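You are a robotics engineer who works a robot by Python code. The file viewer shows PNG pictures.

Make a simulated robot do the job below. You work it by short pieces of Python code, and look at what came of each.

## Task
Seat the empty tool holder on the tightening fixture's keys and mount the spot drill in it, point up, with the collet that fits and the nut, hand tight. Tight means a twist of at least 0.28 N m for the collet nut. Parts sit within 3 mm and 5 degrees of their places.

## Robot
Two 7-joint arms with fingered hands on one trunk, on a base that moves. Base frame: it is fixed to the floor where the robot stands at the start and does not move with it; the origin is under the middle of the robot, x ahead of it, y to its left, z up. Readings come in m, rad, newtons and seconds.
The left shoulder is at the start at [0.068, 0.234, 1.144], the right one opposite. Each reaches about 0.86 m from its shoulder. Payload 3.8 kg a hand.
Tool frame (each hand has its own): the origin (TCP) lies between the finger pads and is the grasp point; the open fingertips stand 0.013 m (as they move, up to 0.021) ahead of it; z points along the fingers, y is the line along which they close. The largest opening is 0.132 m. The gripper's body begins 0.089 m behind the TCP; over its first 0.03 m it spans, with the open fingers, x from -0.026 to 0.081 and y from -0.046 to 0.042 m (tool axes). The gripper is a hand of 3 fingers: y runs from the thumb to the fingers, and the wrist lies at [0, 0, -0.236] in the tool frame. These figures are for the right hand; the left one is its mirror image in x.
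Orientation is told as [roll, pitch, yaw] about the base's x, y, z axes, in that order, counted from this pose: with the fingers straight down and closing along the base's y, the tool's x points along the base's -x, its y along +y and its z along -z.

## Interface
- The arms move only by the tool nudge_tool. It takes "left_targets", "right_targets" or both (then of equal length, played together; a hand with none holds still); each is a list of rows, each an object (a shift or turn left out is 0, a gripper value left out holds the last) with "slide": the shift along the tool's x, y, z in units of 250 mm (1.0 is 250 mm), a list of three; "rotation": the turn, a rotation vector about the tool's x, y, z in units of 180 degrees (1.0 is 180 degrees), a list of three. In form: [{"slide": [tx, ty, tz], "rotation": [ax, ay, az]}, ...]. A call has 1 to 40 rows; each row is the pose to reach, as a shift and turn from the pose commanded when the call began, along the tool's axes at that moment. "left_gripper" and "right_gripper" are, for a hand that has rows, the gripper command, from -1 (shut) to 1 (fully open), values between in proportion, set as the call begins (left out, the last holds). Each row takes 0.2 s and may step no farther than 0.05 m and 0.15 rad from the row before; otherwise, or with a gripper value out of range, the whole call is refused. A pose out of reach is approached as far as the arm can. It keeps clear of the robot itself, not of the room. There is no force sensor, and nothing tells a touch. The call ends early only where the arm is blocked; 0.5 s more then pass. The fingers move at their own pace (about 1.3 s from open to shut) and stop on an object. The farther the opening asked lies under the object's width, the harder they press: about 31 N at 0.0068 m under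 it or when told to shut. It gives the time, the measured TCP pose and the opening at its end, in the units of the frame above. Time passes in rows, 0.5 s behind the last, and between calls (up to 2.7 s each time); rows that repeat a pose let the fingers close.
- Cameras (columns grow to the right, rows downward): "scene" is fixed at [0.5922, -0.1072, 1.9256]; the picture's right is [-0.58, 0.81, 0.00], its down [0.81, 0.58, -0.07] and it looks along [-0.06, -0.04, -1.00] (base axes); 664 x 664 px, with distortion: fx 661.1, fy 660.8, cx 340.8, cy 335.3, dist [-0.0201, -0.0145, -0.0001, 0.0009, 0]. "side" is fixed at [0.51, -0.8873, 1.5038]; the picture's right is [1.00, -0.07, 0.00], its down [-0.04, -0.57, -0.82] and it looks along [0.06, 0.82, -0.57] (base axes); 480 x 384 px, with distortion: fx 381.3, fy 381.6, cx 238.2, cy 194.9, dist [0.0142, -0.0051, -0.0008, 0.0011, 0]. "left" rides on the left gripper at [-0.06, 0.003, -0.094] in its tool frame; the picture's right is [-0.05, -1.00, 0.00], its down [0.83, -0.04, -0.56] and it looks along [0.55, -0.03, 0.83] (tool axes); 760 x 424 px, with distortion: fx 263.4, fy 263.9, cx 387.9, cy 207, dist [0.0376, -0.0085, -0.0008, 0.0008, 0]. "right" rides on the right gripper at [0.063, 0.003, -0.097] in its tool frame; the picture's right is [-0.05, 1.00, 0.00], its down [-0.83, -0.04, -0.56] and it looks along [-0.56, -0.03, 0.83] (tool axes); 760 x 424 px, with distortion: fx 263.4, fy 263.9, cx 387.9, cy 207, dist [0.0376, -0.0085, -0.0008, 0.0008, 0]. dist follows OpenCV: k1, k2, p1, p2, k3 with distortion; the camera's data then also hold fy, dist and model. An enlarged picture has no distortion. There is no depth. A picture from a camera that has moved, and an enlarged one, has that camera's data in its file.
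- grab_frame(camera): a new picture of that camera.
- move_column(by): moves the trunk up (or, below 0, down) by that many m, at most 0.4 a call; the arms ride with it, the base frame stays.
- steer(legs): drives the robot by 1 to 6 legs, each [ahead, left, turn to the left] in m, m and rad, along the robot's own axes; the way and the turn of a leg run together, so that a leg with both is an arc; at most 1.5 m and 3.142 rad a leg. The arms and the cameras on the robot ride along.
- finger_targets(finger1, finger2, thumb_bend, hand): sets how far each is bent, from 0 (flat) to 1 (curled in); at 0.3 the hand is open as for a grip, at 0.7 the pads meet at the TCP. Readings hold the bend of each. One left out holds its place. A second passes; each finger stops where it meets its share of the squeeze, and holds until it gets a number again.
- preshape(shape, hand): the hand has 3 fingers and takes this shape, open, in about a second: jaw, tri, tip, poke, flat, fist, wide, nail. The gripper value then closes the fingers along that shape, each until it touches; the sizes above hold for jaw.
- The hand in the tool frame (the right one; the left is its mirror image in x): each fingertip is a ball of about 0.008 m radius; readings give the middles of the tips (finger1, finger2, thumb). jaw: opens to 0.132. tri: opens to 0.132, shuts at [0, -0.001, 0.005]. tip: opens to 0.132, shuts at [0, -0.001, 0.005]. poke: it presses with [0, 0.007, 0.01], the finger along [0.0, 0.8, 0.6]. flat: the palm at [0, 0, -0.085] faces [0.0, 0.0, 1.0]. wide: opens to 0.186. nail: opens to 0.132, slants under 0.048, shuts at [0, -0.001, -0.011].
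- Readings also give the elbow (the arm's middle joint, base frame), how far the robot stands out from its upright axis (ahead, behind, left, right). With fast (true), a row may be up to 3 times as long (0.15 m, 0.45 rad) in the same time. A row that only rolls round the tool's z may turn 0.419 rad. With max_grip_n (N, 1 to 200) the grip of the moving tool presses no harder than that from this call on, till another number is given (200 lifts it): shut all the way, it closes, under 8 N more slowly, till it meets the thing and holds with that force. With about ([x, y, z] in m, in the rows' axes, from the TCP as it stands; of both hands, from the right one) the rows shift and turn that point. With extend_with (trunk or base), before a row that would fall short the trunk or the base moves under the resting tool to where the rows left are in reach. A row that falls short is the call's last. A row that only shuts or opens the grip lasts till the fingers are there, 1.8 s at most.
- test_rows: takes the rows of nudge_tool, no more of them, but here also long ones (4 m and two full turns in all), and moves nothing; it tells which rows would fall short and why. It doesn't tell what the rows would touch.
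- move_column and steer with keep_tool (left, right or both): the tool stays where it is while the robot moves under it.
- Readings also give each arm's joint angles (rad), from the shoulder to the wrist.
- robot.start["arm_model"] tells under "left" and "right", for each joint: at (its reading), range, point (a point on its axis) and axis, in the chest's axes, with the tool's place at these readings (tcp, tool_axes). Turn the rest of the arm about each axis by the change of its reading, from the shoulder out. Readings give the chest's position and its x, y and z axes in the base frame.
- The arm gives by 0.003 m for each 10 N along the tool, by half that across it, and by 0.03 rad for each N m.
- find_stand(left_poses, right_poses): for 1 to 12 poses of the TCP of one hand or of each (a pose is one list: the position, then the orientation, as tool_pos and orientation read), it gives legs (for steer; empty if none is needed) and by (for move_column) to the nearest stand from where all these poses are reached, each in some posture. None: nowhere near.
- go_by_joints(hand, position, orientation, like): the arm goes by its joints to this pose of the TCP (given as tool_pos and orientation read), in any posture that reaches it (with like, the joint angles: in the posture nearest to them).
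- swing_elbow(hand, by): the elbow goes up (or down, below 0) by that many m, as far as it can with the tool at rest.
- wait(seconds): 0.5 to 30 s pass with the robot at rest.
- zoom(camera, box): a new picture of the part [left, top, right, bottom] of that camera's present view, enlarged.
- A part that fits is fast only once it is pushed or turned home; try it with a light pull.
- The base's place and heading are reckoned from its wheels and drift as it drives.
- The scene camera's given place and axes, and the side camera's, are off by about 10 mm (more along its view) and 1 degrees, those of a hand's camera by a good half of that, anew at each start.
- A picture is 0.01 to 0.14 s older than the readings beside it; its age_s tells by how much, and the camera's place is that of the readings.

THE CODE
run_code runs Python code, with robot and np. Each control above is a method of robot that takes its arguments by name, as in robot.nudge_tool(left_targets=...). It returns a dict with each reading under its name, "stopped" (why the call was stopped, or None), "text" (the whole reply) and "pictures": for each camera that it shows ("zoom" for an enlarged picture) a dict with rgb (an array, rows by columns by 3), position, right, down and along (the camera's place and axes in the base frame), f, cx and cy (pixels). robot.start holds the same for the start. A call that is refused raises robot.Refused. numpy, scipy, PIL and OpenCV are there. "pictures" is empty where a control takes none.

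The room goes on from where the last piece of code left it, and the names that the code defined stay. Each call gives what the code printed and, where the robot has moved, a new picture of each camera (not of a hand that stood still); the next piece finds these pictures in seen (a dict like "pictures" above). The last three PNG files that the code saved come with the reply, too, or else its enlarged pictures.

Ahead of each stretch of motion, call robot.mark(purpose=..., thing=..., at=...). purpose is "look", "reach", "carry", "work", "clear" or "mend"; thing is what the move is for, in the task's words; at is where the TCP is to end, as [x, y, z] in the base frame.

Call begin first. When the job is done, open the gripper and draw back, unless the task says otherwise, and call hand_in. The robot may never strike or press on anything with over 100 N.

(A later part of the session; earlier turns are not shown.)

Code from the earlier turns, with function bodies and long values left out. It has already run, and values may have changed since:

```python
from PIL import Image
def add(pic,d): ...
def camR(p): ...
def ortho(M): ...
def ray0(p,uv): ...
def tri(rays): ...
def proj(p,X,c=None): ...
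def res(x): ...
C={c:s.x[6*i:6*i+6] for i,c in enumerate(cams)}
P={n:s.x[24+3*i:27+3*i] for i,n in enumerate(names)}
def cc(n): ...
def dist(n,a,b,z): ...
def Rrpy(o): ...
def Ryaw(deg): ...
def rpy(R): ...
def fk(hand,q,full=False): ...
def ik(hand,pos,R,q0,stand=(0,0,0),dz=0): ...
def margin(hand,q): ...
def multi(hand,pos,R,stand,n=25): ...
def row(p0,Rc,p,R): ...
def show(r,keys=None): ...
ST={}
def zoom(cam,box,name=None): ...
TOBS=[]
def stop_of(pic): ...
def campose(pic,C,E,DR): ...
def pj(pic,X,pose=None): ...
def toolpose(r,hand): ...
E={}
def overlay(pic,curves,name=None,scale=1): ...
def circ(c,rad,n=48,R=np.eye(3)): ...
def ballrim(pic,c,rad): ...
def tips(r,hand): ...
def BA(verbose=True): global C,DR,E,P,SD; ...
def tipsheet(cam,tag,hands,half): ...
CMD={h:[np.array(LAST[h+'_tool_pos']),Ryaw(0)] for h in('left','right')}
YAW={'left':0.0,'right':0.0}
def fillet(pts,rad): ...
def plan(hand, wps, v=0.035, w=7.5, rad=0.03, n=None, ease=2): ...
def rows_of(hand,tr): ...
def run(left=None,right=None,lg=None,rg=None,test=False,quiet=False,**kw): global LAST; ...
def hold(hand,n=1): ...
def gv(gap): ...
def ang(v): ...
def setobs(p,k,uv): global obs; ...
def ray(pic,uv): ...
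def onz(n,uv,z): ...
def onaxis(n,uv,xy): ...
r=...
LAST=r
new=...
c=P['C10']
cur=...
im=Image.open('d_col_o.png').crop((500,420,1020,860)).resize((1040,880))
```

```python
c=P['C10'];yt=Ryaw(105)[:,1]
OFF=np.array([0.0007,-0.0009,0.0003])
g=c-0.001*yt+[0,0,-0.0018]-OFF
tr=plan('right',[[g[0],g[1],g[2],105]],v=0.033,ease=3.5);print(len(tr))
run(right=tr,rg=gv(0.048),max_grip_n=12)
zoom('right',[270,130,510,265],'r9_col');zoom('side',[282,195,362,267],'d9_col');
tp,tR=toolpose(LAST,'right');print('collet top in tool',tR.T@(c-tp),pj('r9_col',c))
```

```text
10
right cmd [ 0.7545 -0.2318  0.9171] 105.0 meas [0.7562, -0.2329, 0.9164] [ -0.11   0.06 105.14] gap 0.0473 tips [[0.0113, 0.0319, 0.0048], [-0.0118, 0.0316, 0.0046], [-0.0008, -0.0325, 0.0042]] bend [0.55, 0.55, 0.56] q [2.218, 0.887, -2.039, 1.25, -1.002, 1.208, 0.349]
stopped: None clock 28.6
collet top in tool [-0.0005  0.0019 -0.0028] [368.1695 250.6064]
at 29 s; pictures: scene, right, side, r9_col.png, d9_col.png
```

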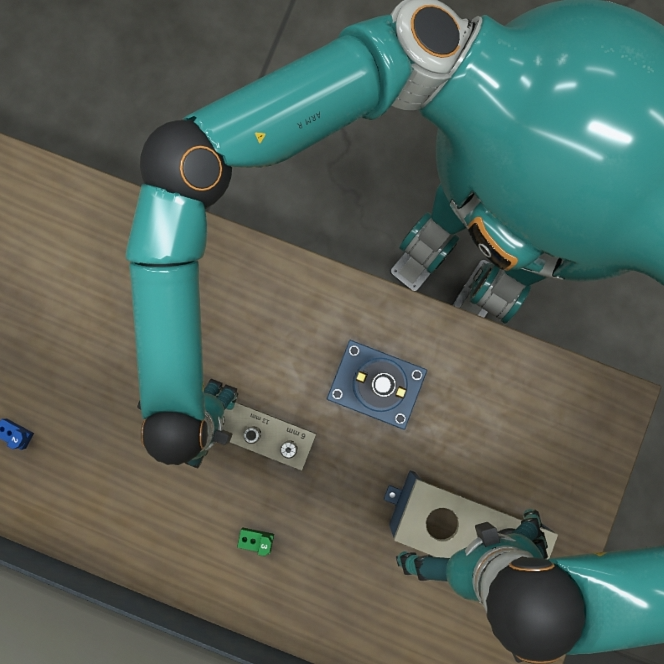

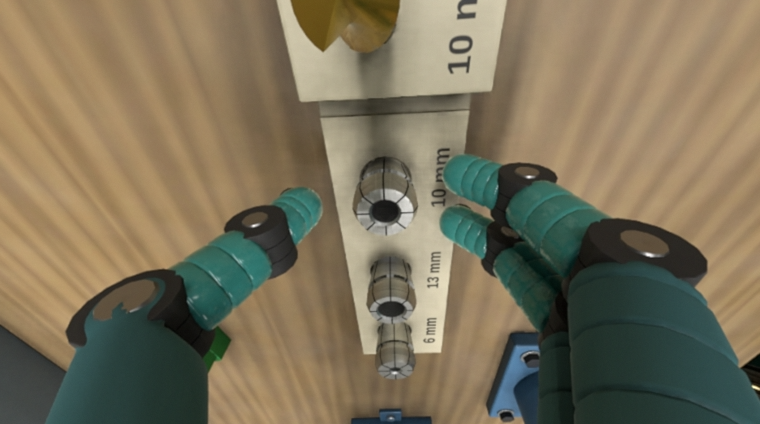

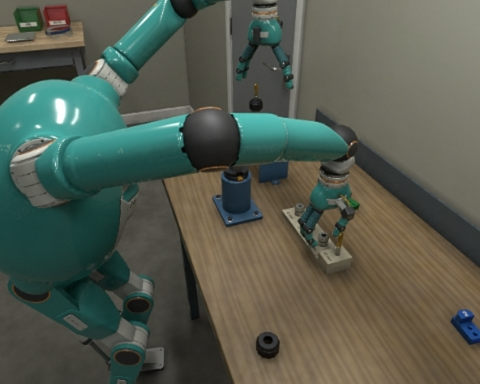

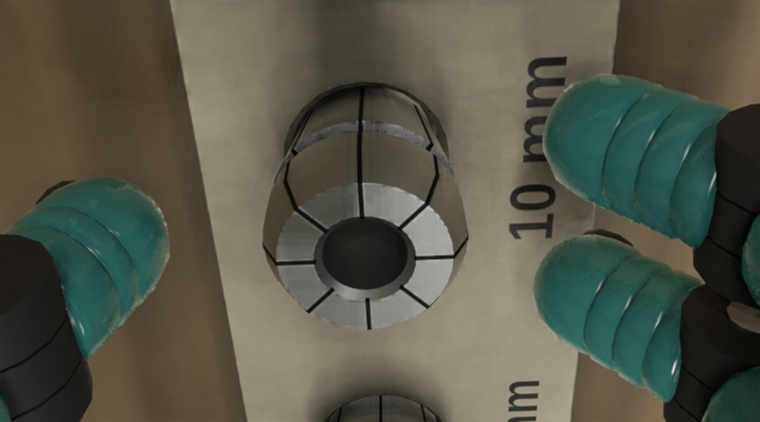

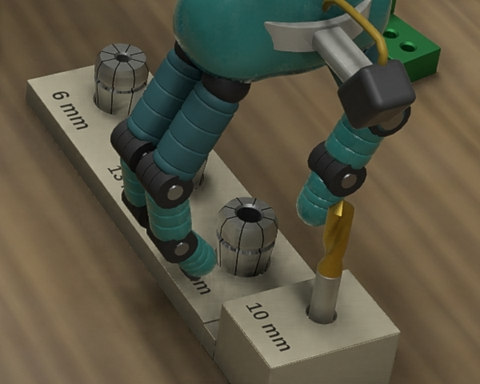

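```python
zoom('right',[270,60,530,390],'r9_all')
add('r9_col',dict(C10=(365,260)))
print([(k,pj('r9_all',P[k])) for k in('C10','C13','C6','P3','P4','T1','T2')])
overlay('d9_col',[(ballrim('d9_col',t,0.008),(255,0,0)) for t in tips(LAST,'right')],scale=2)
overlay('r9_col',[(ballrim('r9_col',t,0.008),(255,0,0)) for t in tips(LAST,'right')]+[(circ(c,0.011),(0,255,0)),(circ(c-[0,0,0.0263],0.0125),(0,255,0))],scale=2)
overlay('r9_all',[(P[k],(255,0,0)) for k in('C10','C13','C6','P3','P4','T1','T2')],scale=2)
```

```text
[('C10', array([362.3723, 192.2848])), ('C13', array([370.2774, 319.003 ])), ('C6', array([375.043 , 396.1126])), ('P3', array([498.5922,  32.8889])), ('P4', array([251.8386,  45.9826])), ('T1', array([433.4755, 372.6645])), ('T2', array([334.1158, 375.0427]))]
at 29 s; pictures: d9_col_o.png, r9_col_o.png, r9_all_o.png
```

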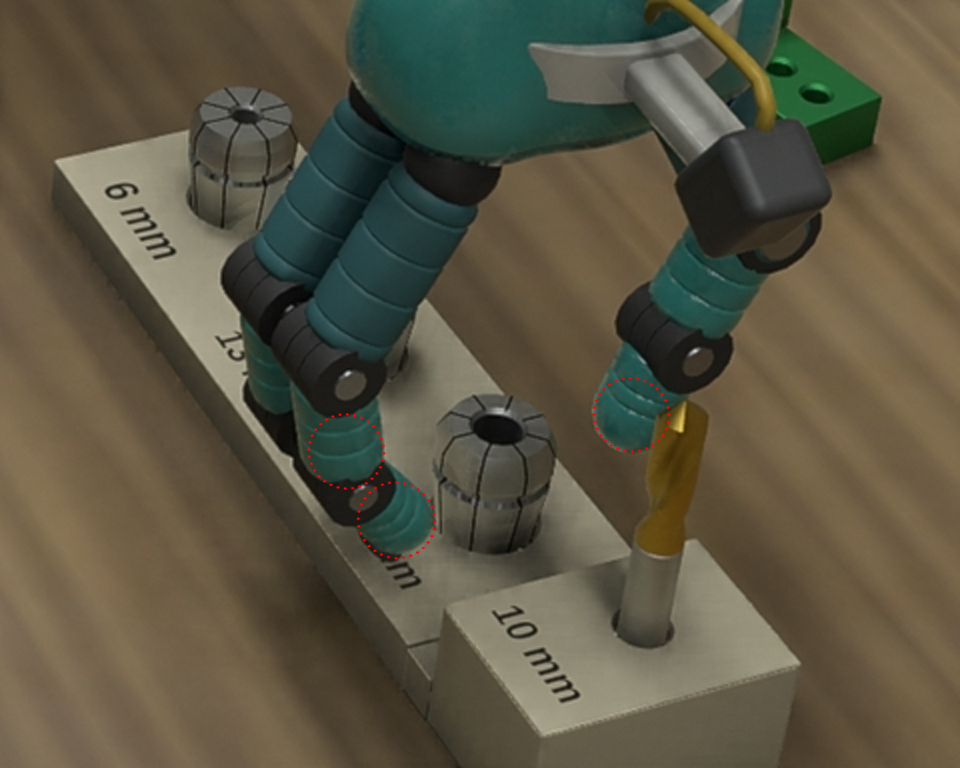

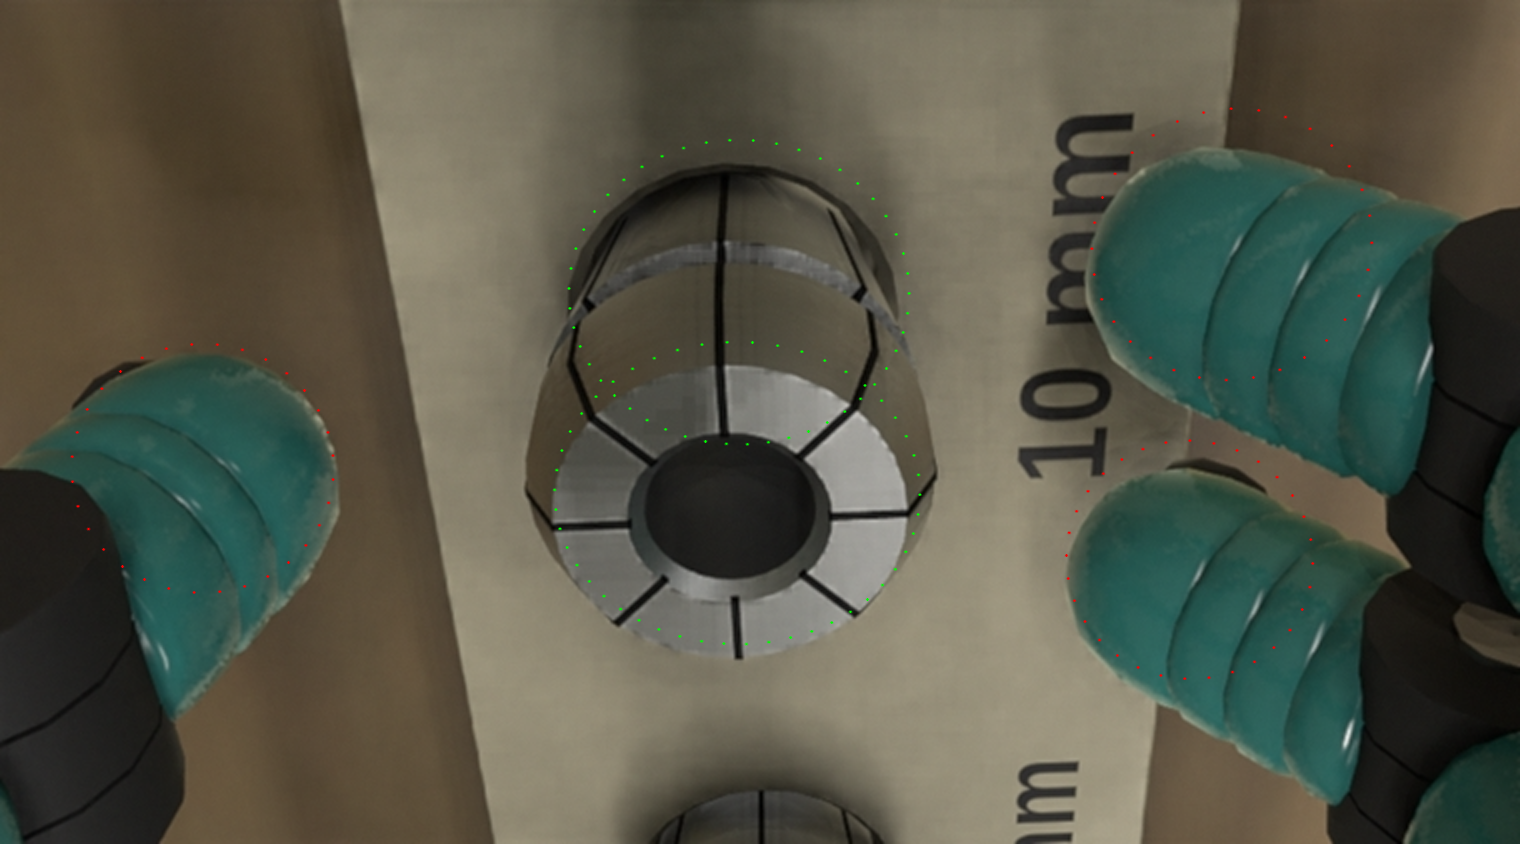

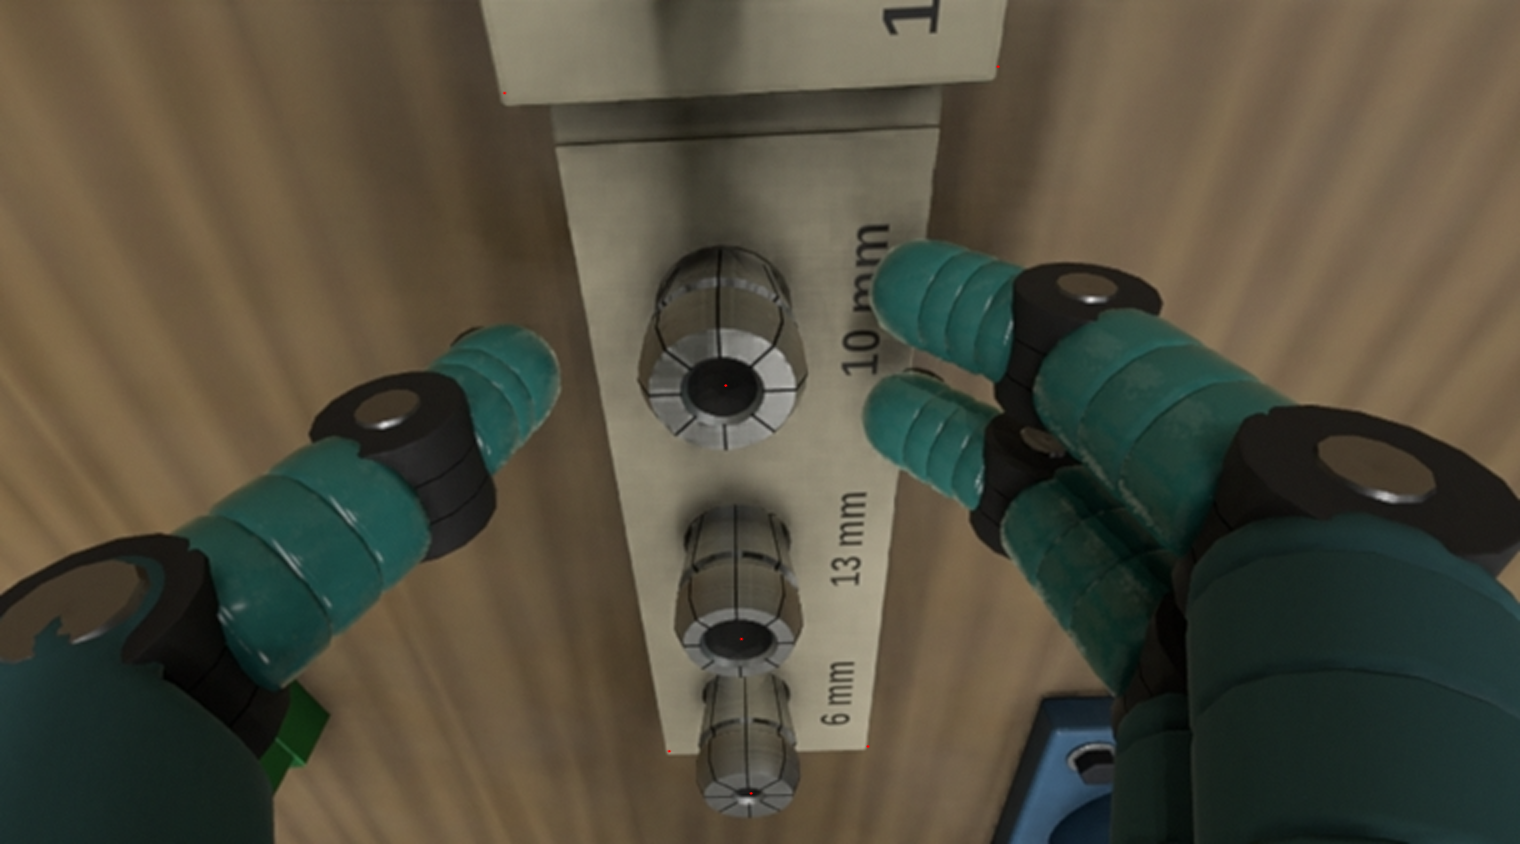

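```python
add('r9_all',dict(C13=(369.5,321),C6=(374.5,397.5),P4=(252,53),P3=(498,40),T1=(433,374),T2=(333.5,377)))
tl=LAST['right_fingertips'];tw_=tips(LAST,'right')
for i,dv in enumerate([(-1,12),(0,8),(0,4)]): TOBS.append(('r9_col','right','r9',tl[i],pj('r9_col',tw_[i])+np.array(dv),5.))
for i,dv in((0,(0,0)),(2,(0,0))): TOBS.append(('d9_col','right','r9',tl[i],pj('d9_col',tw_[i])+np.array(dv),1.8))
BA()
tp,tR=toolpose(LAST,'right');print('collet top in tool',tR.T@(P['C10']-tp-E['r9'][:3]))
run(right=hold('right',1),rg=-1,max_grip_n=12)
zoom('right',[270,130,510,265],'r10_col');
```

```text
scene [-0.0034 -0.0011  0.0059  0.0015 -0.0035 -0.0083] [0.0015 0.0014 0.0012 0.0014 0.0015 0.0013]
side [ 0.0027 -0.001   0.004  -0.0003 -0.0033  0.0066] [0.0013 0.0013 0.0013 0.0013 0.0013 0.0013]
left [ 0.0005  0.0035 -0.0177  0.0011  0.0024 -0.0036] [0.0005 0.0004 0.0006 0.0014 0.0013 0.0014]
right [ 0.0015 -0.004   0.0135  0.001   0.0053 -0.0004] [0.0003 0.0003 0.0005 0.0012 0.0014 0.0014]
drift [-0.0027  0.0004 -0.    ]
l [-0.0001 -0.0005 -0.     -0.0011 -0.0008 -0.0005]
l1 [-0.0001  0.0006  0.0005  0.0001  0.0003  0.0015]
l2 [-0.0004 -0.0001 -0.0005  0.0001  0.0005 -0.0002]
l3 [ 0.0003  0.0003 -0.0001 -0.0003 -0.0003 -0.0013]
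l4 [ 0.0008  0.0004  0.0002  0.0009 -0.0008 -0.0004]
l5 [-0.     -0.      0.0001  0.0012 -0.0002  0.0007]
l6 [-0.0011 -0.0003 -0.0001 -0.0004  0.001   0.0003]
l7 [ 0.0003 -0.0002 -0.0003  0.0003  0.0001  0.0009]
r [0.0001 0.0005 0.0001 0.0013 0.0012 0.0011]
r1 [ 0.0002 -0.0004  0.0001 -0.0003  0.0002 -0.0007]
r5 [ 0.0004  0.0002  0.0002  0.0007 -0.0014 -0.0004]
r8 [-0.0004  0.0003 -0.0002  0.0006 -0.0008 -0.0001]
r9 [-0.     -0.0007  0.0001 -0.0004 -0.0002  0.0003]
B1 [ 0.5434 -0.1256  0.8965] [0.0003 0.0003 0.0006]
C10 [ 0.7543 -0.2328  0.9189] [0.0004 0.0004 0.0006]
D [ 0.7698 -0.291   0.975 ] [0.0005 0.0005 0.0006]
D2 [0.6449 0.2159 1.1242] [0.0006 0.0009 0.0008]
H [0.671  0.1185 1.056 ] [0.0004 0.0004 0.0007]
K1 [ 0.5724 -0.0947  0.9973] [0.0003 0.0003 0.0005]
K2 [ 0.5569 -0.037   0.9972] [0.0003 0.0003 0.0005]
N [ 0.5909 -0.4839  0.9044] [0.0006 0.0006 0.0007]
P1 [ 0.7417 -0.319   0.9129] [0.0005 0.0005 0.0006]
R1 [0.6416 0.0537 0.9837] [0.0004 0.0004 0.0006]
S1 [0.702  0.1235 1.0033] [0.0004 0.0004 0.0008]
T1 [ 0.6822 -0.0969  0.8927] [0.0004 0.0004 0.0006]
X [ 0.5644 -0.066   1.0631] [0.0003 0.0004 0.0006]
rms 0.6947025413744927 [('d_col', 'C10', array([0.6, 3. ])), ('d_col', 'P1', array([ 0.7, -2.8]))]
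[-1.  -0.7 -1.   0.1 -0.3  1.  -0.3  0.4 -0.4  0.7 -0.6  1.   0.7  1.1 -1.   0.4 -0.7 -0.1 -0.6  0.2  0.2 -1.2 -0.  -0.5 -0.1  0.3  0.3  0.4  0.3  0.4]
collet top in tool [-0.0012  0.0016 -0.0024]
right cmd [ 0.7545 -0.2318  0.9171] 105.0 meas [0.7565, -0.2329, 0.9168] [ -0.23  -0.06 105.14] gap 0.0156 tips [[0.0117, 0.0178, 0.0052], [-0.0122, 0.0167, 0.0052], [0.0004, -0.0164, 0.0037]] bend [0.64, 0.64, 0.66] q [2.218, 0.888, -2.039, 1.248, -1.002, 1.208, 0.349]
stopped: None clock 30.4
at 30 s; pictures: scene, right, side, r10_col.png
```

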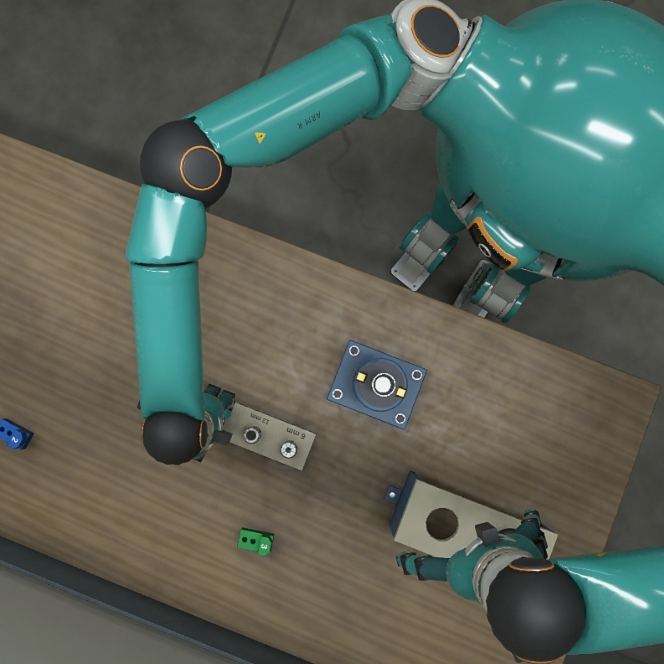

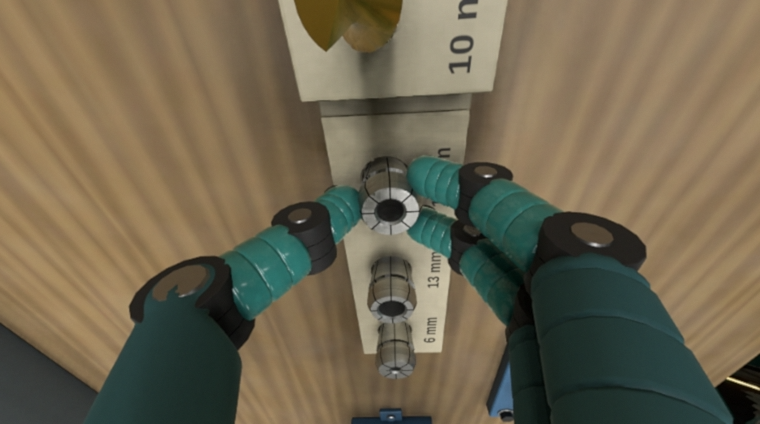

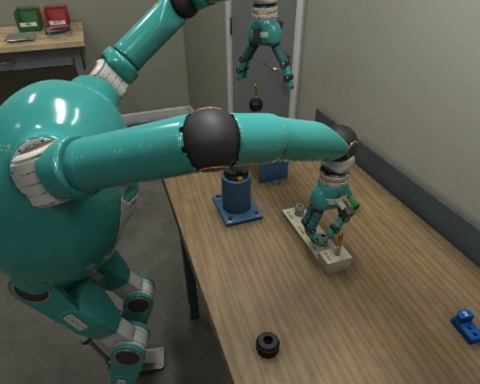

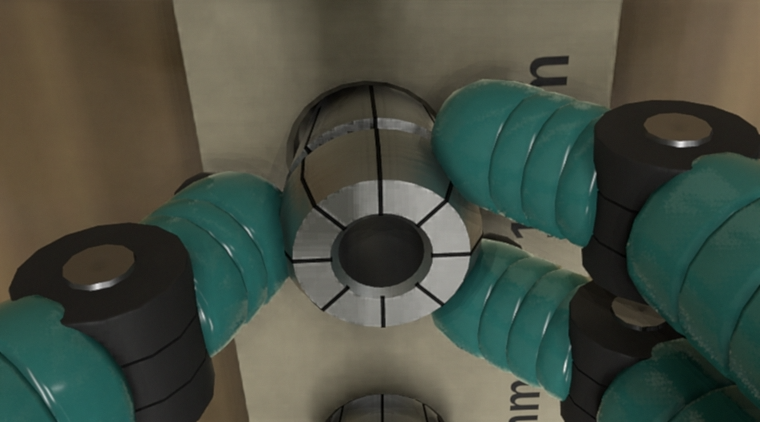

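```python
X=P['X'];OFF=np.array([0.0015,-0.0012,0.0])
robot.mark(purpose='carry',thing='10 mm collet',at=[float(X[0])+0.003,float(X[1])+0.001,1.076])
t=X-Ryaw(105)@np.array([-0.0007,0.003,0])-OFF
x,y,z=CMD['right'][0]
tr=plan('right',[[x-0.001,y,1.0,105],[0.68,-0.168,1.125,105],[t[0],t[1],1.125,105],[t[0],t[1],1.104,105]],v=0.032,rad=[0.04,0.06,0.02],ease=3.5);print(tr)
run(right=tr)
zoom('right',[290,110,490,260],'r11_col');zoom('side',[200,110,280,174],'d11_col');zoom('left',[347,260,473,350],'l11_col')
```

```text
[[  0.7545  -0.2318   0.9213 105.    ]
 [  0.7543  -0.2318   0.9339 105.    ]
 [  0.7541  -0.2318   0.955  105.    ]
 [  0.7519  -0.2301   0.9843 105.    ]
 [  0.7444  -0.2238   1.012  105.    ]
 [  0.7321  -0.2132   1.0365 105.    ]
 [  0.7184  -0.2013   1.0597 105.    ]
 [  0.7046  -0.1893   1.0828 105.    ]
 [  0.6884  -0.1751   1.1029 105.    ]
 [  0.6691  -0.158    1.117  105.    ]
 [  0.6479  -0.1389   1.1239 105.    ]
 [  0.6261  -0.1191   1.125  105.    ]
 [  0.6042  -0.0994   1.125  105.    ]
 [  0.5824  -0.0796   1.125  105.    ]
 [  0.5676  -0.0661   1.1203 105.    ]
 [  0.5659  -0.0647   1.1082 105.    ]
 [  0.5659  -0.0647   1.104  105.    ]]
right cmd [ 0.5659 -0.0647  1.104 ] 105.0 meas [0.5664, -0.0652, 1.1033] [ -0.23   0.06 105.14] gap 0.0162 tips [[0.0117, 0.0178, 0.0052], [-0.0122, 0.0167, 0.0052], [-0.0004, -0.0154, 0.0037]] bend [0.64, 0.65, 0.66] q [2.656, 0.867, -1.766, 1.716, -0.843, 1.431, 0.97]
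stopped: None clock 34.3
at 34 s; pictures: scene, right, side, r11_col.png, d11_col.png, l11_col.png
```

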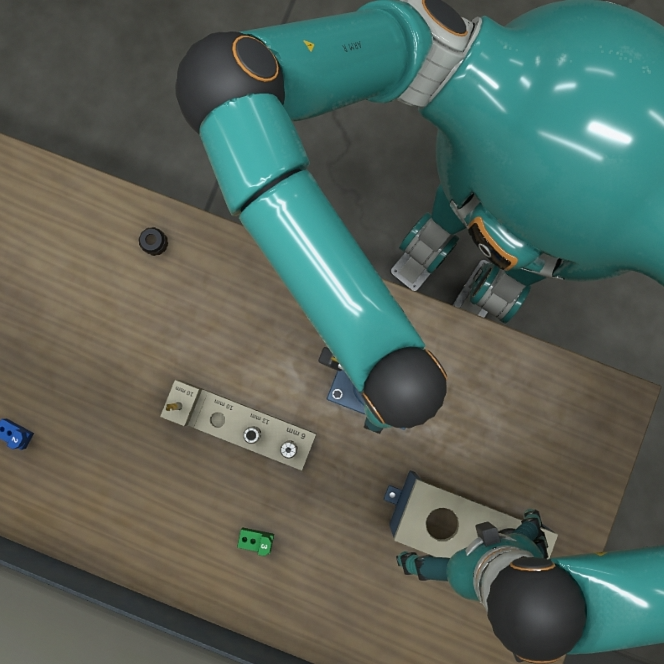

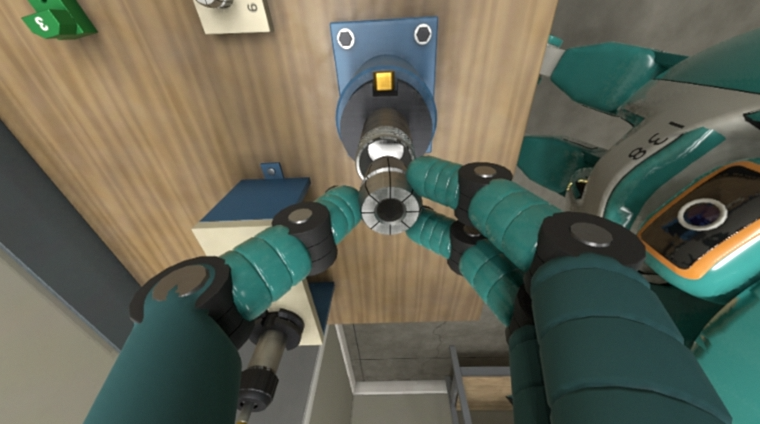

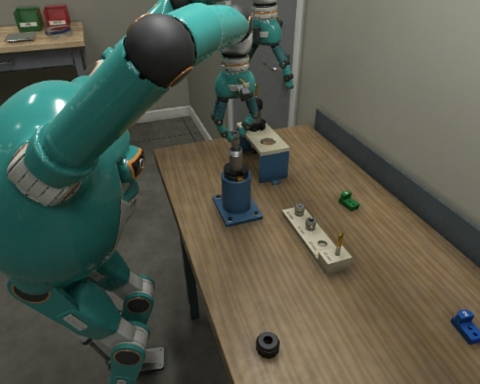

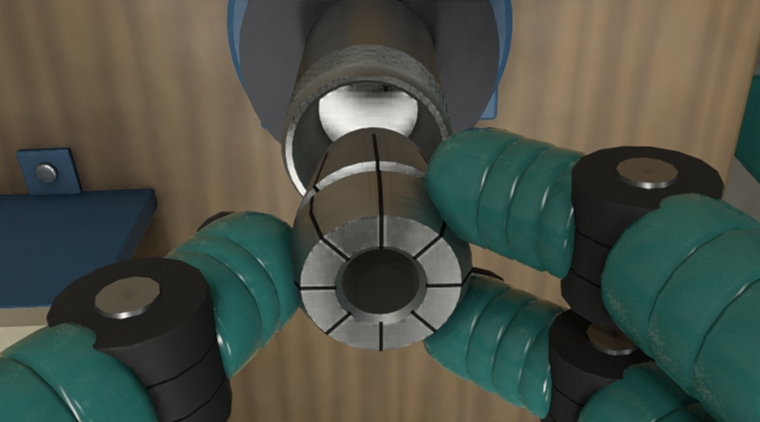

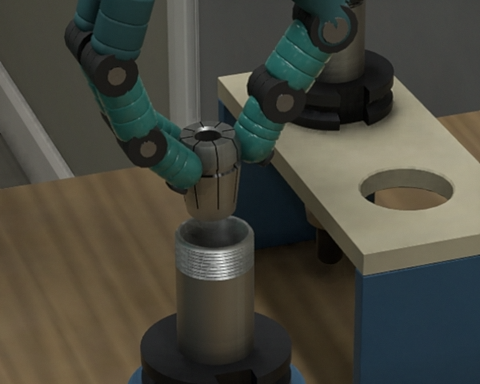

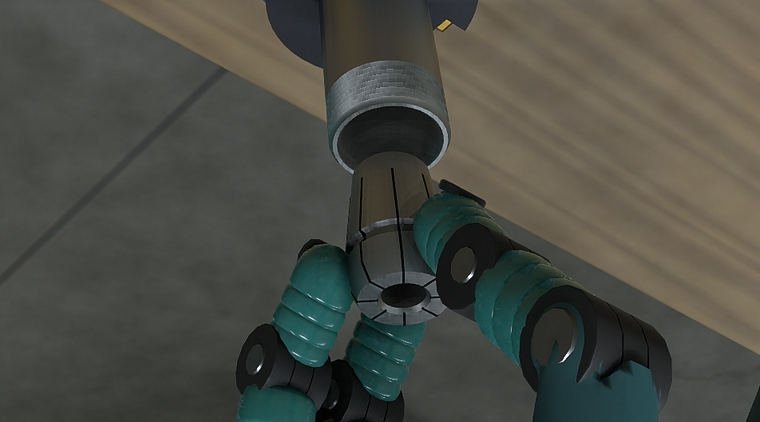

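```python
zoom('right',[300,0,480,105],'r11_fix')
print([(k,pj('r11_fix',P[k])) for k in('B1','B4','K1')])
print(pj('l11_col',X),pj('d11_col',X),pj('r11_col',X))
ct=tri([ray('r11_col',(381,285)),ray('d11_col',(208,134)),ray('l11_col',(404,299))]);print(ct-X,[pj(p,ct) for p in('r11_col','d11_col','l11_col')])
cur=[(circ(X,0.0150),(255,0,0)),(circ(ct,0.011),(0,255,0)),(circ(ct-[0,0,0.034],0.0095),(0,255,255))]
overlay('l11_col',cur,scale=2);overlay('d11_col',cur,scale=3)
Image.open('d11_col_o.png').crop((400,300,900,900)).resize((1000,1200)).save('d11_col_o.png')
```

```text
[('B1', array([517.6699, 128.6564])), ('B4', array([197.566 , 146.8348])), ('K1', array([359.0624, 314.3257]))]
[388.9245 142.1613] [214.0644 231.0232] [373.2155 149.2501]
[-0.0015 -0.0006  0.0436] [array([385.3697, 283.6466]), array([209.1095, 133.0195]), array([403.8722, 297.6311])]
at 34 s; pictures: r11_fix.png, l11_col_o.png, d11_col_o.png
```

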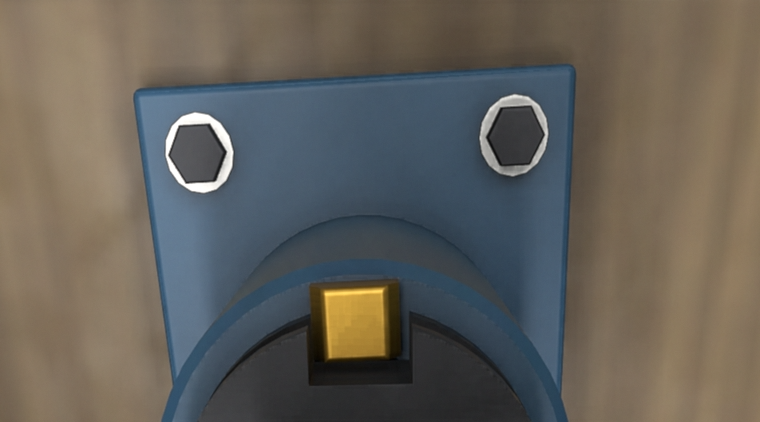

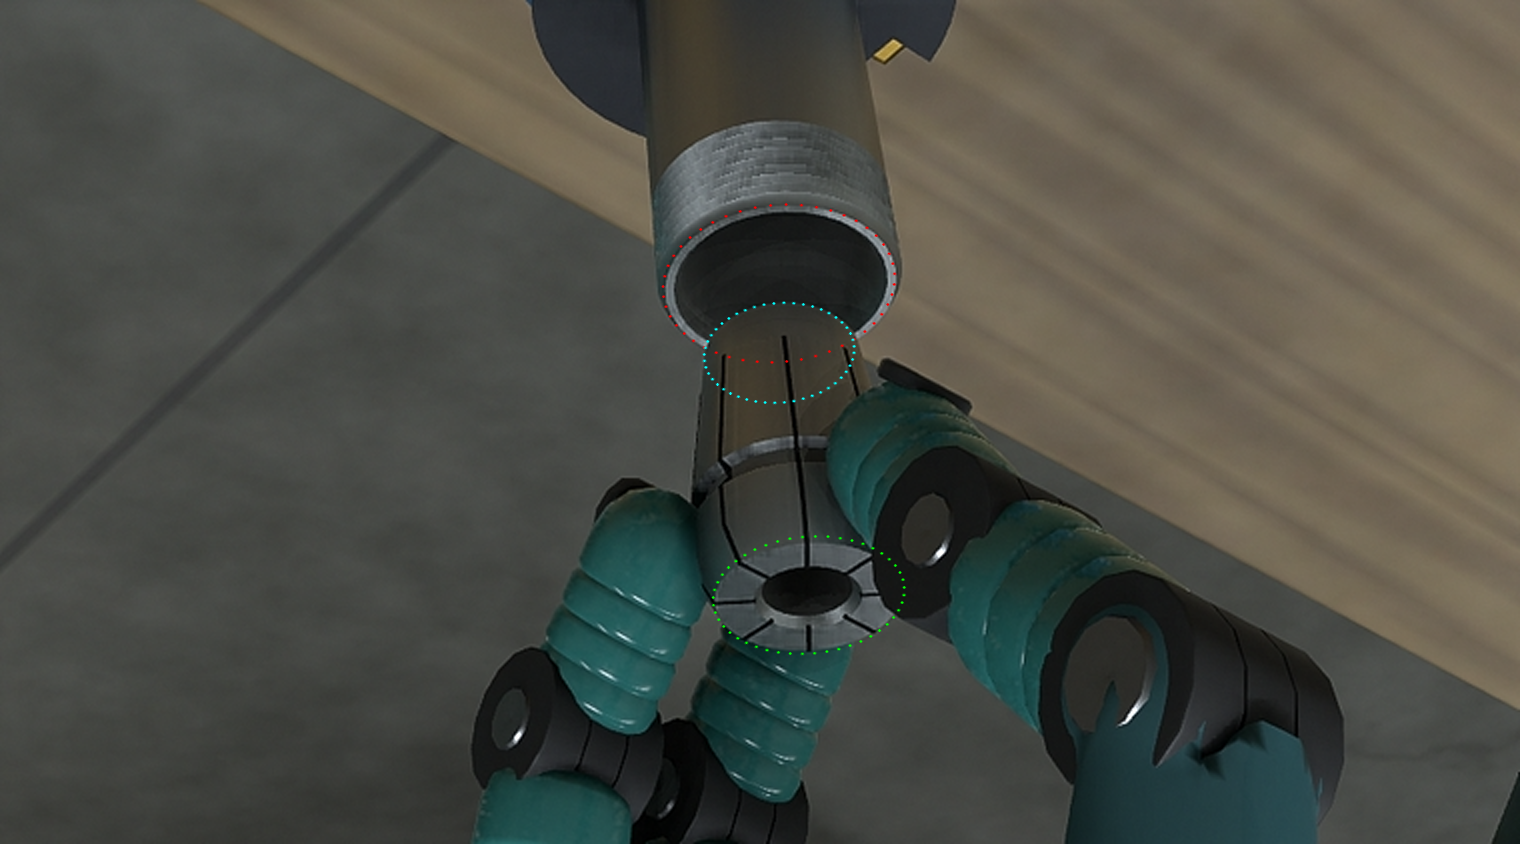

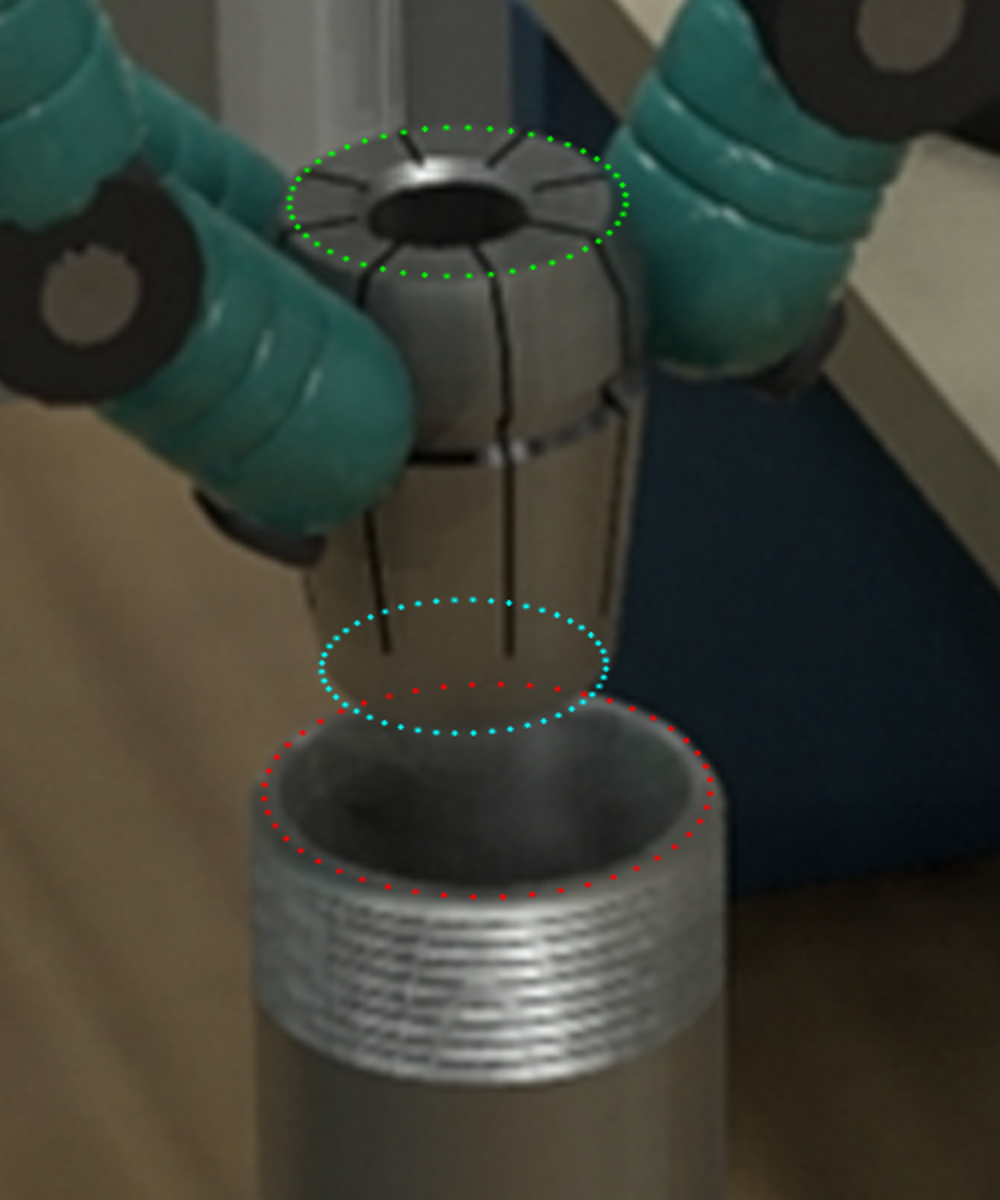

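```python
add('r11_fix',dict(B4=(197.5,153),B1=(516,135),K1=(356,324)));add('r11_col',dict(RB=(46,173),Y1=(381,285)));add('d11_col',dict(Y1=(208,134)));add('l11_col',dict(Y1=(404,299),X=(389.5,143)))
BA(False);print(P['Y1']-P['X'],E['r11'],E['l11'])
x,y,z=CMD['right'][0];x+=0.0016;y+=0.0005
run(right=np.array([[x,y,zz,105] for zz in(1.101,1.095,1.088,1.082,1.078,1.0757)]))
zoom('right',[290,110,490,260],'r12_col');zoom('side',[200,110,280,174],'d12_col');zoom('left',[347,260,473,350],'l12_col')
```

```text
[-0.0017 -0.001   0.0433] [-0.0004 -0.0009  0.0002 -0.0002 -0.0009  0.0008] [ 0.0001  0.     -0.0001  0.0003 -0.      0.0001]
right cmd [ 0.5675 -0.0642  1.0757] 105.0 meas [0.5669, -0.0651, 1.0782] [ -0.23  -0.06 105.14] gap 0.0166 tips [[0.0117, 0.0178, 0.0052], [-0.0122, 0.0167, 0.0052], [0.0, -0.016, 0.0042]] bend [0.64, 0.65, 0.66] q [2.62, 0.862, -1.78, 1.761, -0.881, 1.372, 0.995]
stopped: None clock 35.7
at 36 s; pictures: scene, right, side, r12_col.png, d12_col.png, l12_col.png
```

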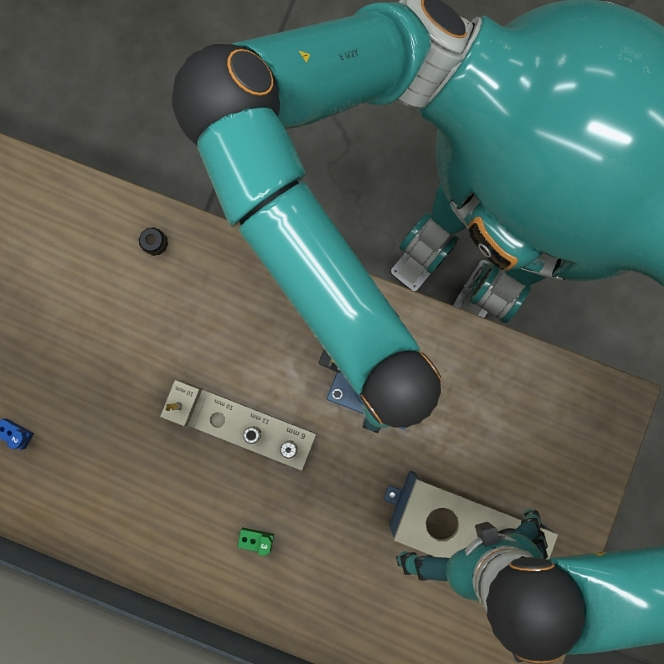

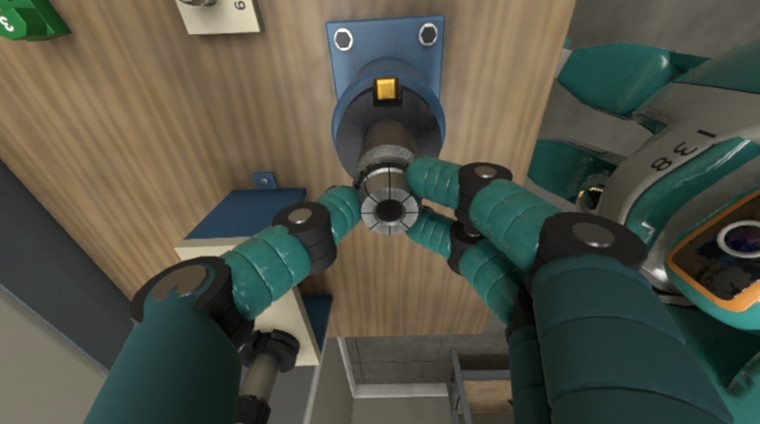

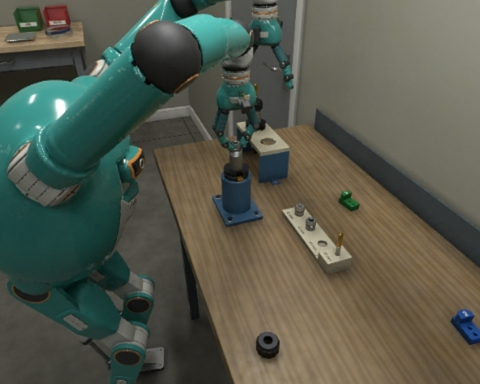

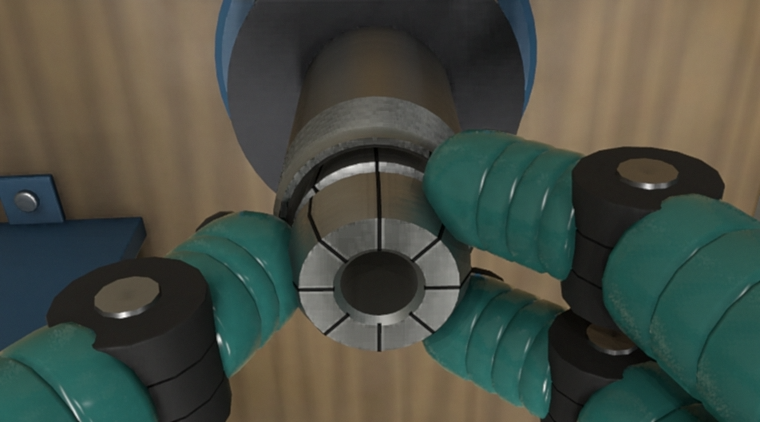

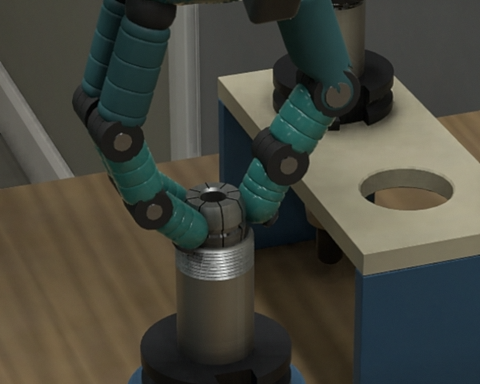

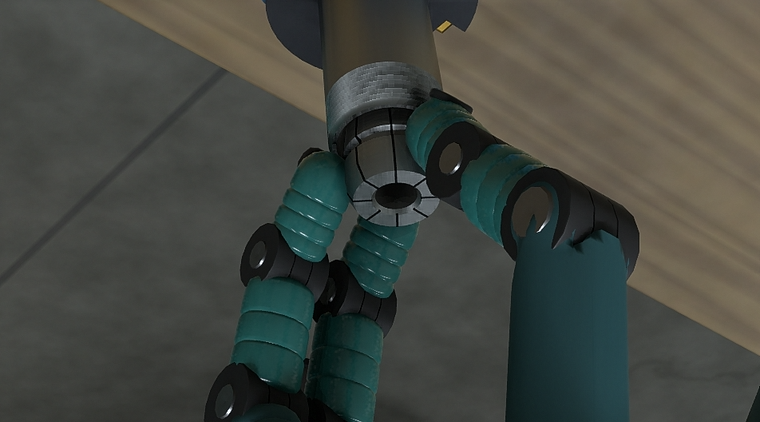

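```python
print('collet top over rim',tri([ray('d12_col',(213,195)),ray('l12_col',(397,198))])-P['X'])
tp,tR=toolpose(ST['r11_col'],'right');cin=tR.T@(P['Y1']-tp-E['r11'][:3]);print('collet in tool',cin)
D=P['D'];OFF=np.array([0.0017,-0.0017,-0.0004])
g=D-Ryaw(105)@np.array([-0.0004,0.0042,0])-OFF;g[2]=0.9455
x,y,z=CMD['right'][0]
robot.mark(purpose='clear',thing='10 mm collet',at=[float(x),float(y),1.115])
run(right=np.array([[x,y,zz,105] for zz in(1.078,1.078,1.082,1.093,1.110)]),rg=gv(0.042))
robot.mark(purpose='reach',thing='spot drill',at=[float(v) for v in g])
tr=plan('right',[[0.64,-0.15,1.125,105],[g[0],g[1],1.04,105],[g[0],g[1],g[2],105]],v=0.036,rad=[0.05,0.04],ease=3);print(tr)
run(right=tr)
zoom('right',[280,95,500,305],'r13_dr');zoom('side',[295,205,375,269],'d13_dr');zoom('left',[347,260,473,350],'l13_col')
```

```text
collet top over rim [-0.0002 -0.0008  0.0166]
collet in tool [-0.0002  0.0033 -0.0028]
right cmd [ 0.5675 -0.0642  1.11  ] 105.0 meas [0.5683, -0.0645, 1.1105] [ -0.11  -0.06 105.14] gap 0.0411 tips [[0.0118, 0.0292, 0.0045], [-0.0122, 0.0289, 0.0065], [0.0006, -0.0299, 0.0046]] bend [0.57, 0.57, 0.58] q [2.653, 0.866, -1.749, 1.695, -0.843, 1.454, 0.967]
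stopped: None clock 37.1
[[  0.5711  -0.0684   1.1107 105.    ]
 [  0.582   -0.0813   1.113  105.    ]
 [  0.6     -0.1026   1.1167 105.    ]
 [  0.6218  -0.1283   1.1199 105.    ]
 [  0.6441  -0.1535   1.1172 105.    ]
 [  0.6662  -0.1774   1.1079 105.    ]
 [  0.6876  -0.1999   1.0944 105.    ]
 [  0.7089  -0.2223   1.0807 105.    ]
 [  0.7303  -0.2447   1.0669 105.    ]
 [  0.7515  -0.267    1.0529 105.    ]
 [  0.7677  -0.284    1.0292 105.    ]
 [  0.7722  -0.2886   0.9963 105.    ]
 [  0.7722  -0.2886   0.9681 105.    ]
 [  0.7722  -0.2886   0.9511 105.    ]
 [  0.7722  -0.2886   0.9455 105.    ]]
right cmd [ 0.7722 -0.2886  0.9455] 105.0 meas [0.7739, -0.2896, 0.9452] [ -0.11   0.06 105.14] gap 0.0414 tips [[0.0118, 0.0292, 0.0045], [-0.0122, 0.0289, 0.0065], [0.0006, -0.0299, 0.0046]] bend [0.57, 0.57, 0.57] q [2.152, 0.981, -1.88, 1.136, -1.094, 1.361, 0.229]
stopped: None clock 40.4
at 40 s; pictures: scene, right, side, r13_dr.png, d13_dr.png, l13_col.png
```

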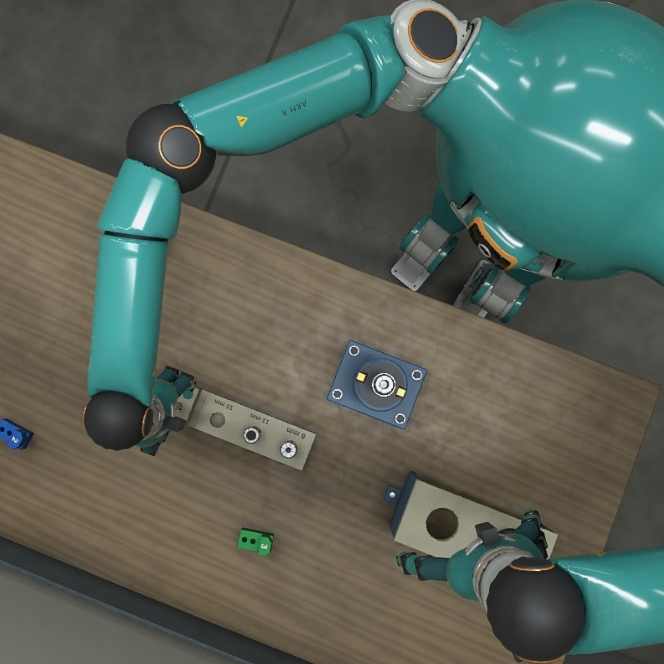

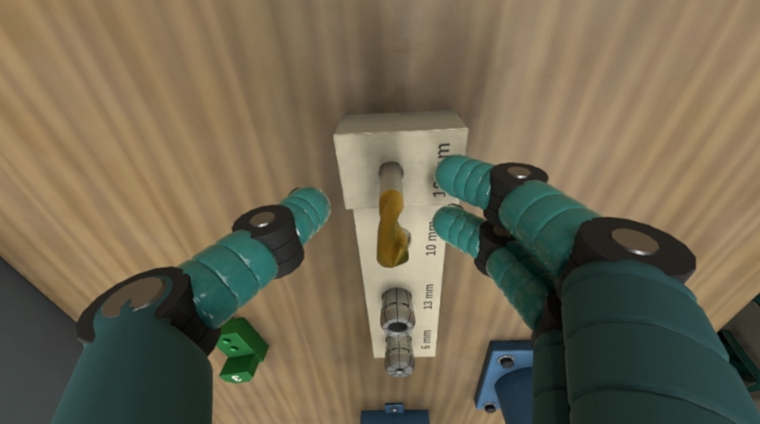

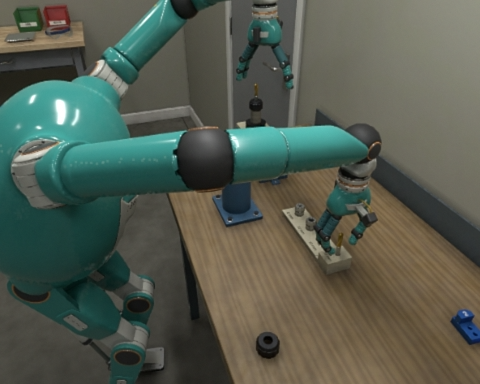

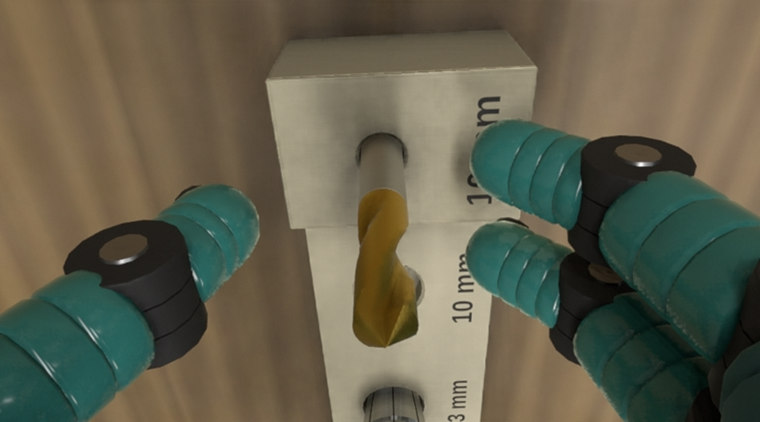

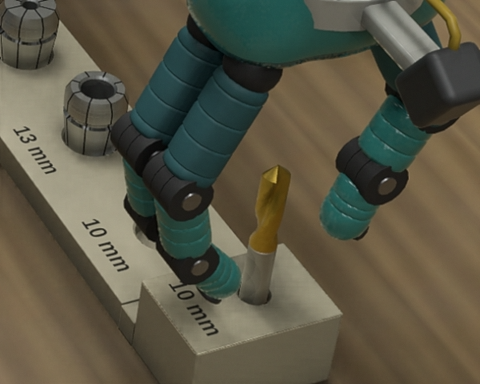

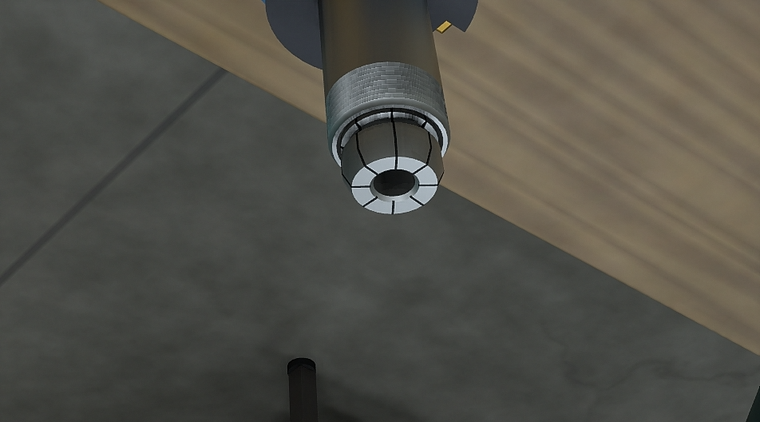

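```python
zoom('scene',[328,330,438,440],'s_col');zoom('side',[200,110,280,174],'d_colseat')
new={'r13_dr':dict(D=(386.5,347),P2=(267,79),P1=(537,67),P4=(289,228))}
for p,dct in new.items():
    print(p,[(k,np.round(pj(p,P[k])-v,1)) for k,v in dct.items()])
    add(p,dct)
add('d13_dr',dict(D=(277,165)))
BA(False);print(E['r13'],P['D'],C['right'])
tp,tR=toolpose(LAST,'right');print('tip in tool',tR.T@(P['D']-tp-E['r13'][:3]))
D=P['D']
overlay('r13_dr',[(circ([D[0],D[1],zz],0.005,32),(255,0,0)) for zz in(P['P1'][2],0.9378,0.970)],scale=2)
```

```text
r13_dr [('D', array([-2.7, -3.3])), ('P2', array([-4.5, -1.6])), ('P1', array([-2.6, -4.8])), ('P4', array([-1., -2.]))]
[ 0.0004 -0.0003 -0.     -0.0002 -0.0007  0.0008] [ 0.7695 -0.2909  0.975 ] [ 0.0017 -0.004   0.0132  0.0014  0.0045 -0.0007]
tip in tool [-0.0002  0.0048 -0.0299]
at 40 s; pictures: s_col.png, d_colseat.png, r13_dr_o.png
```

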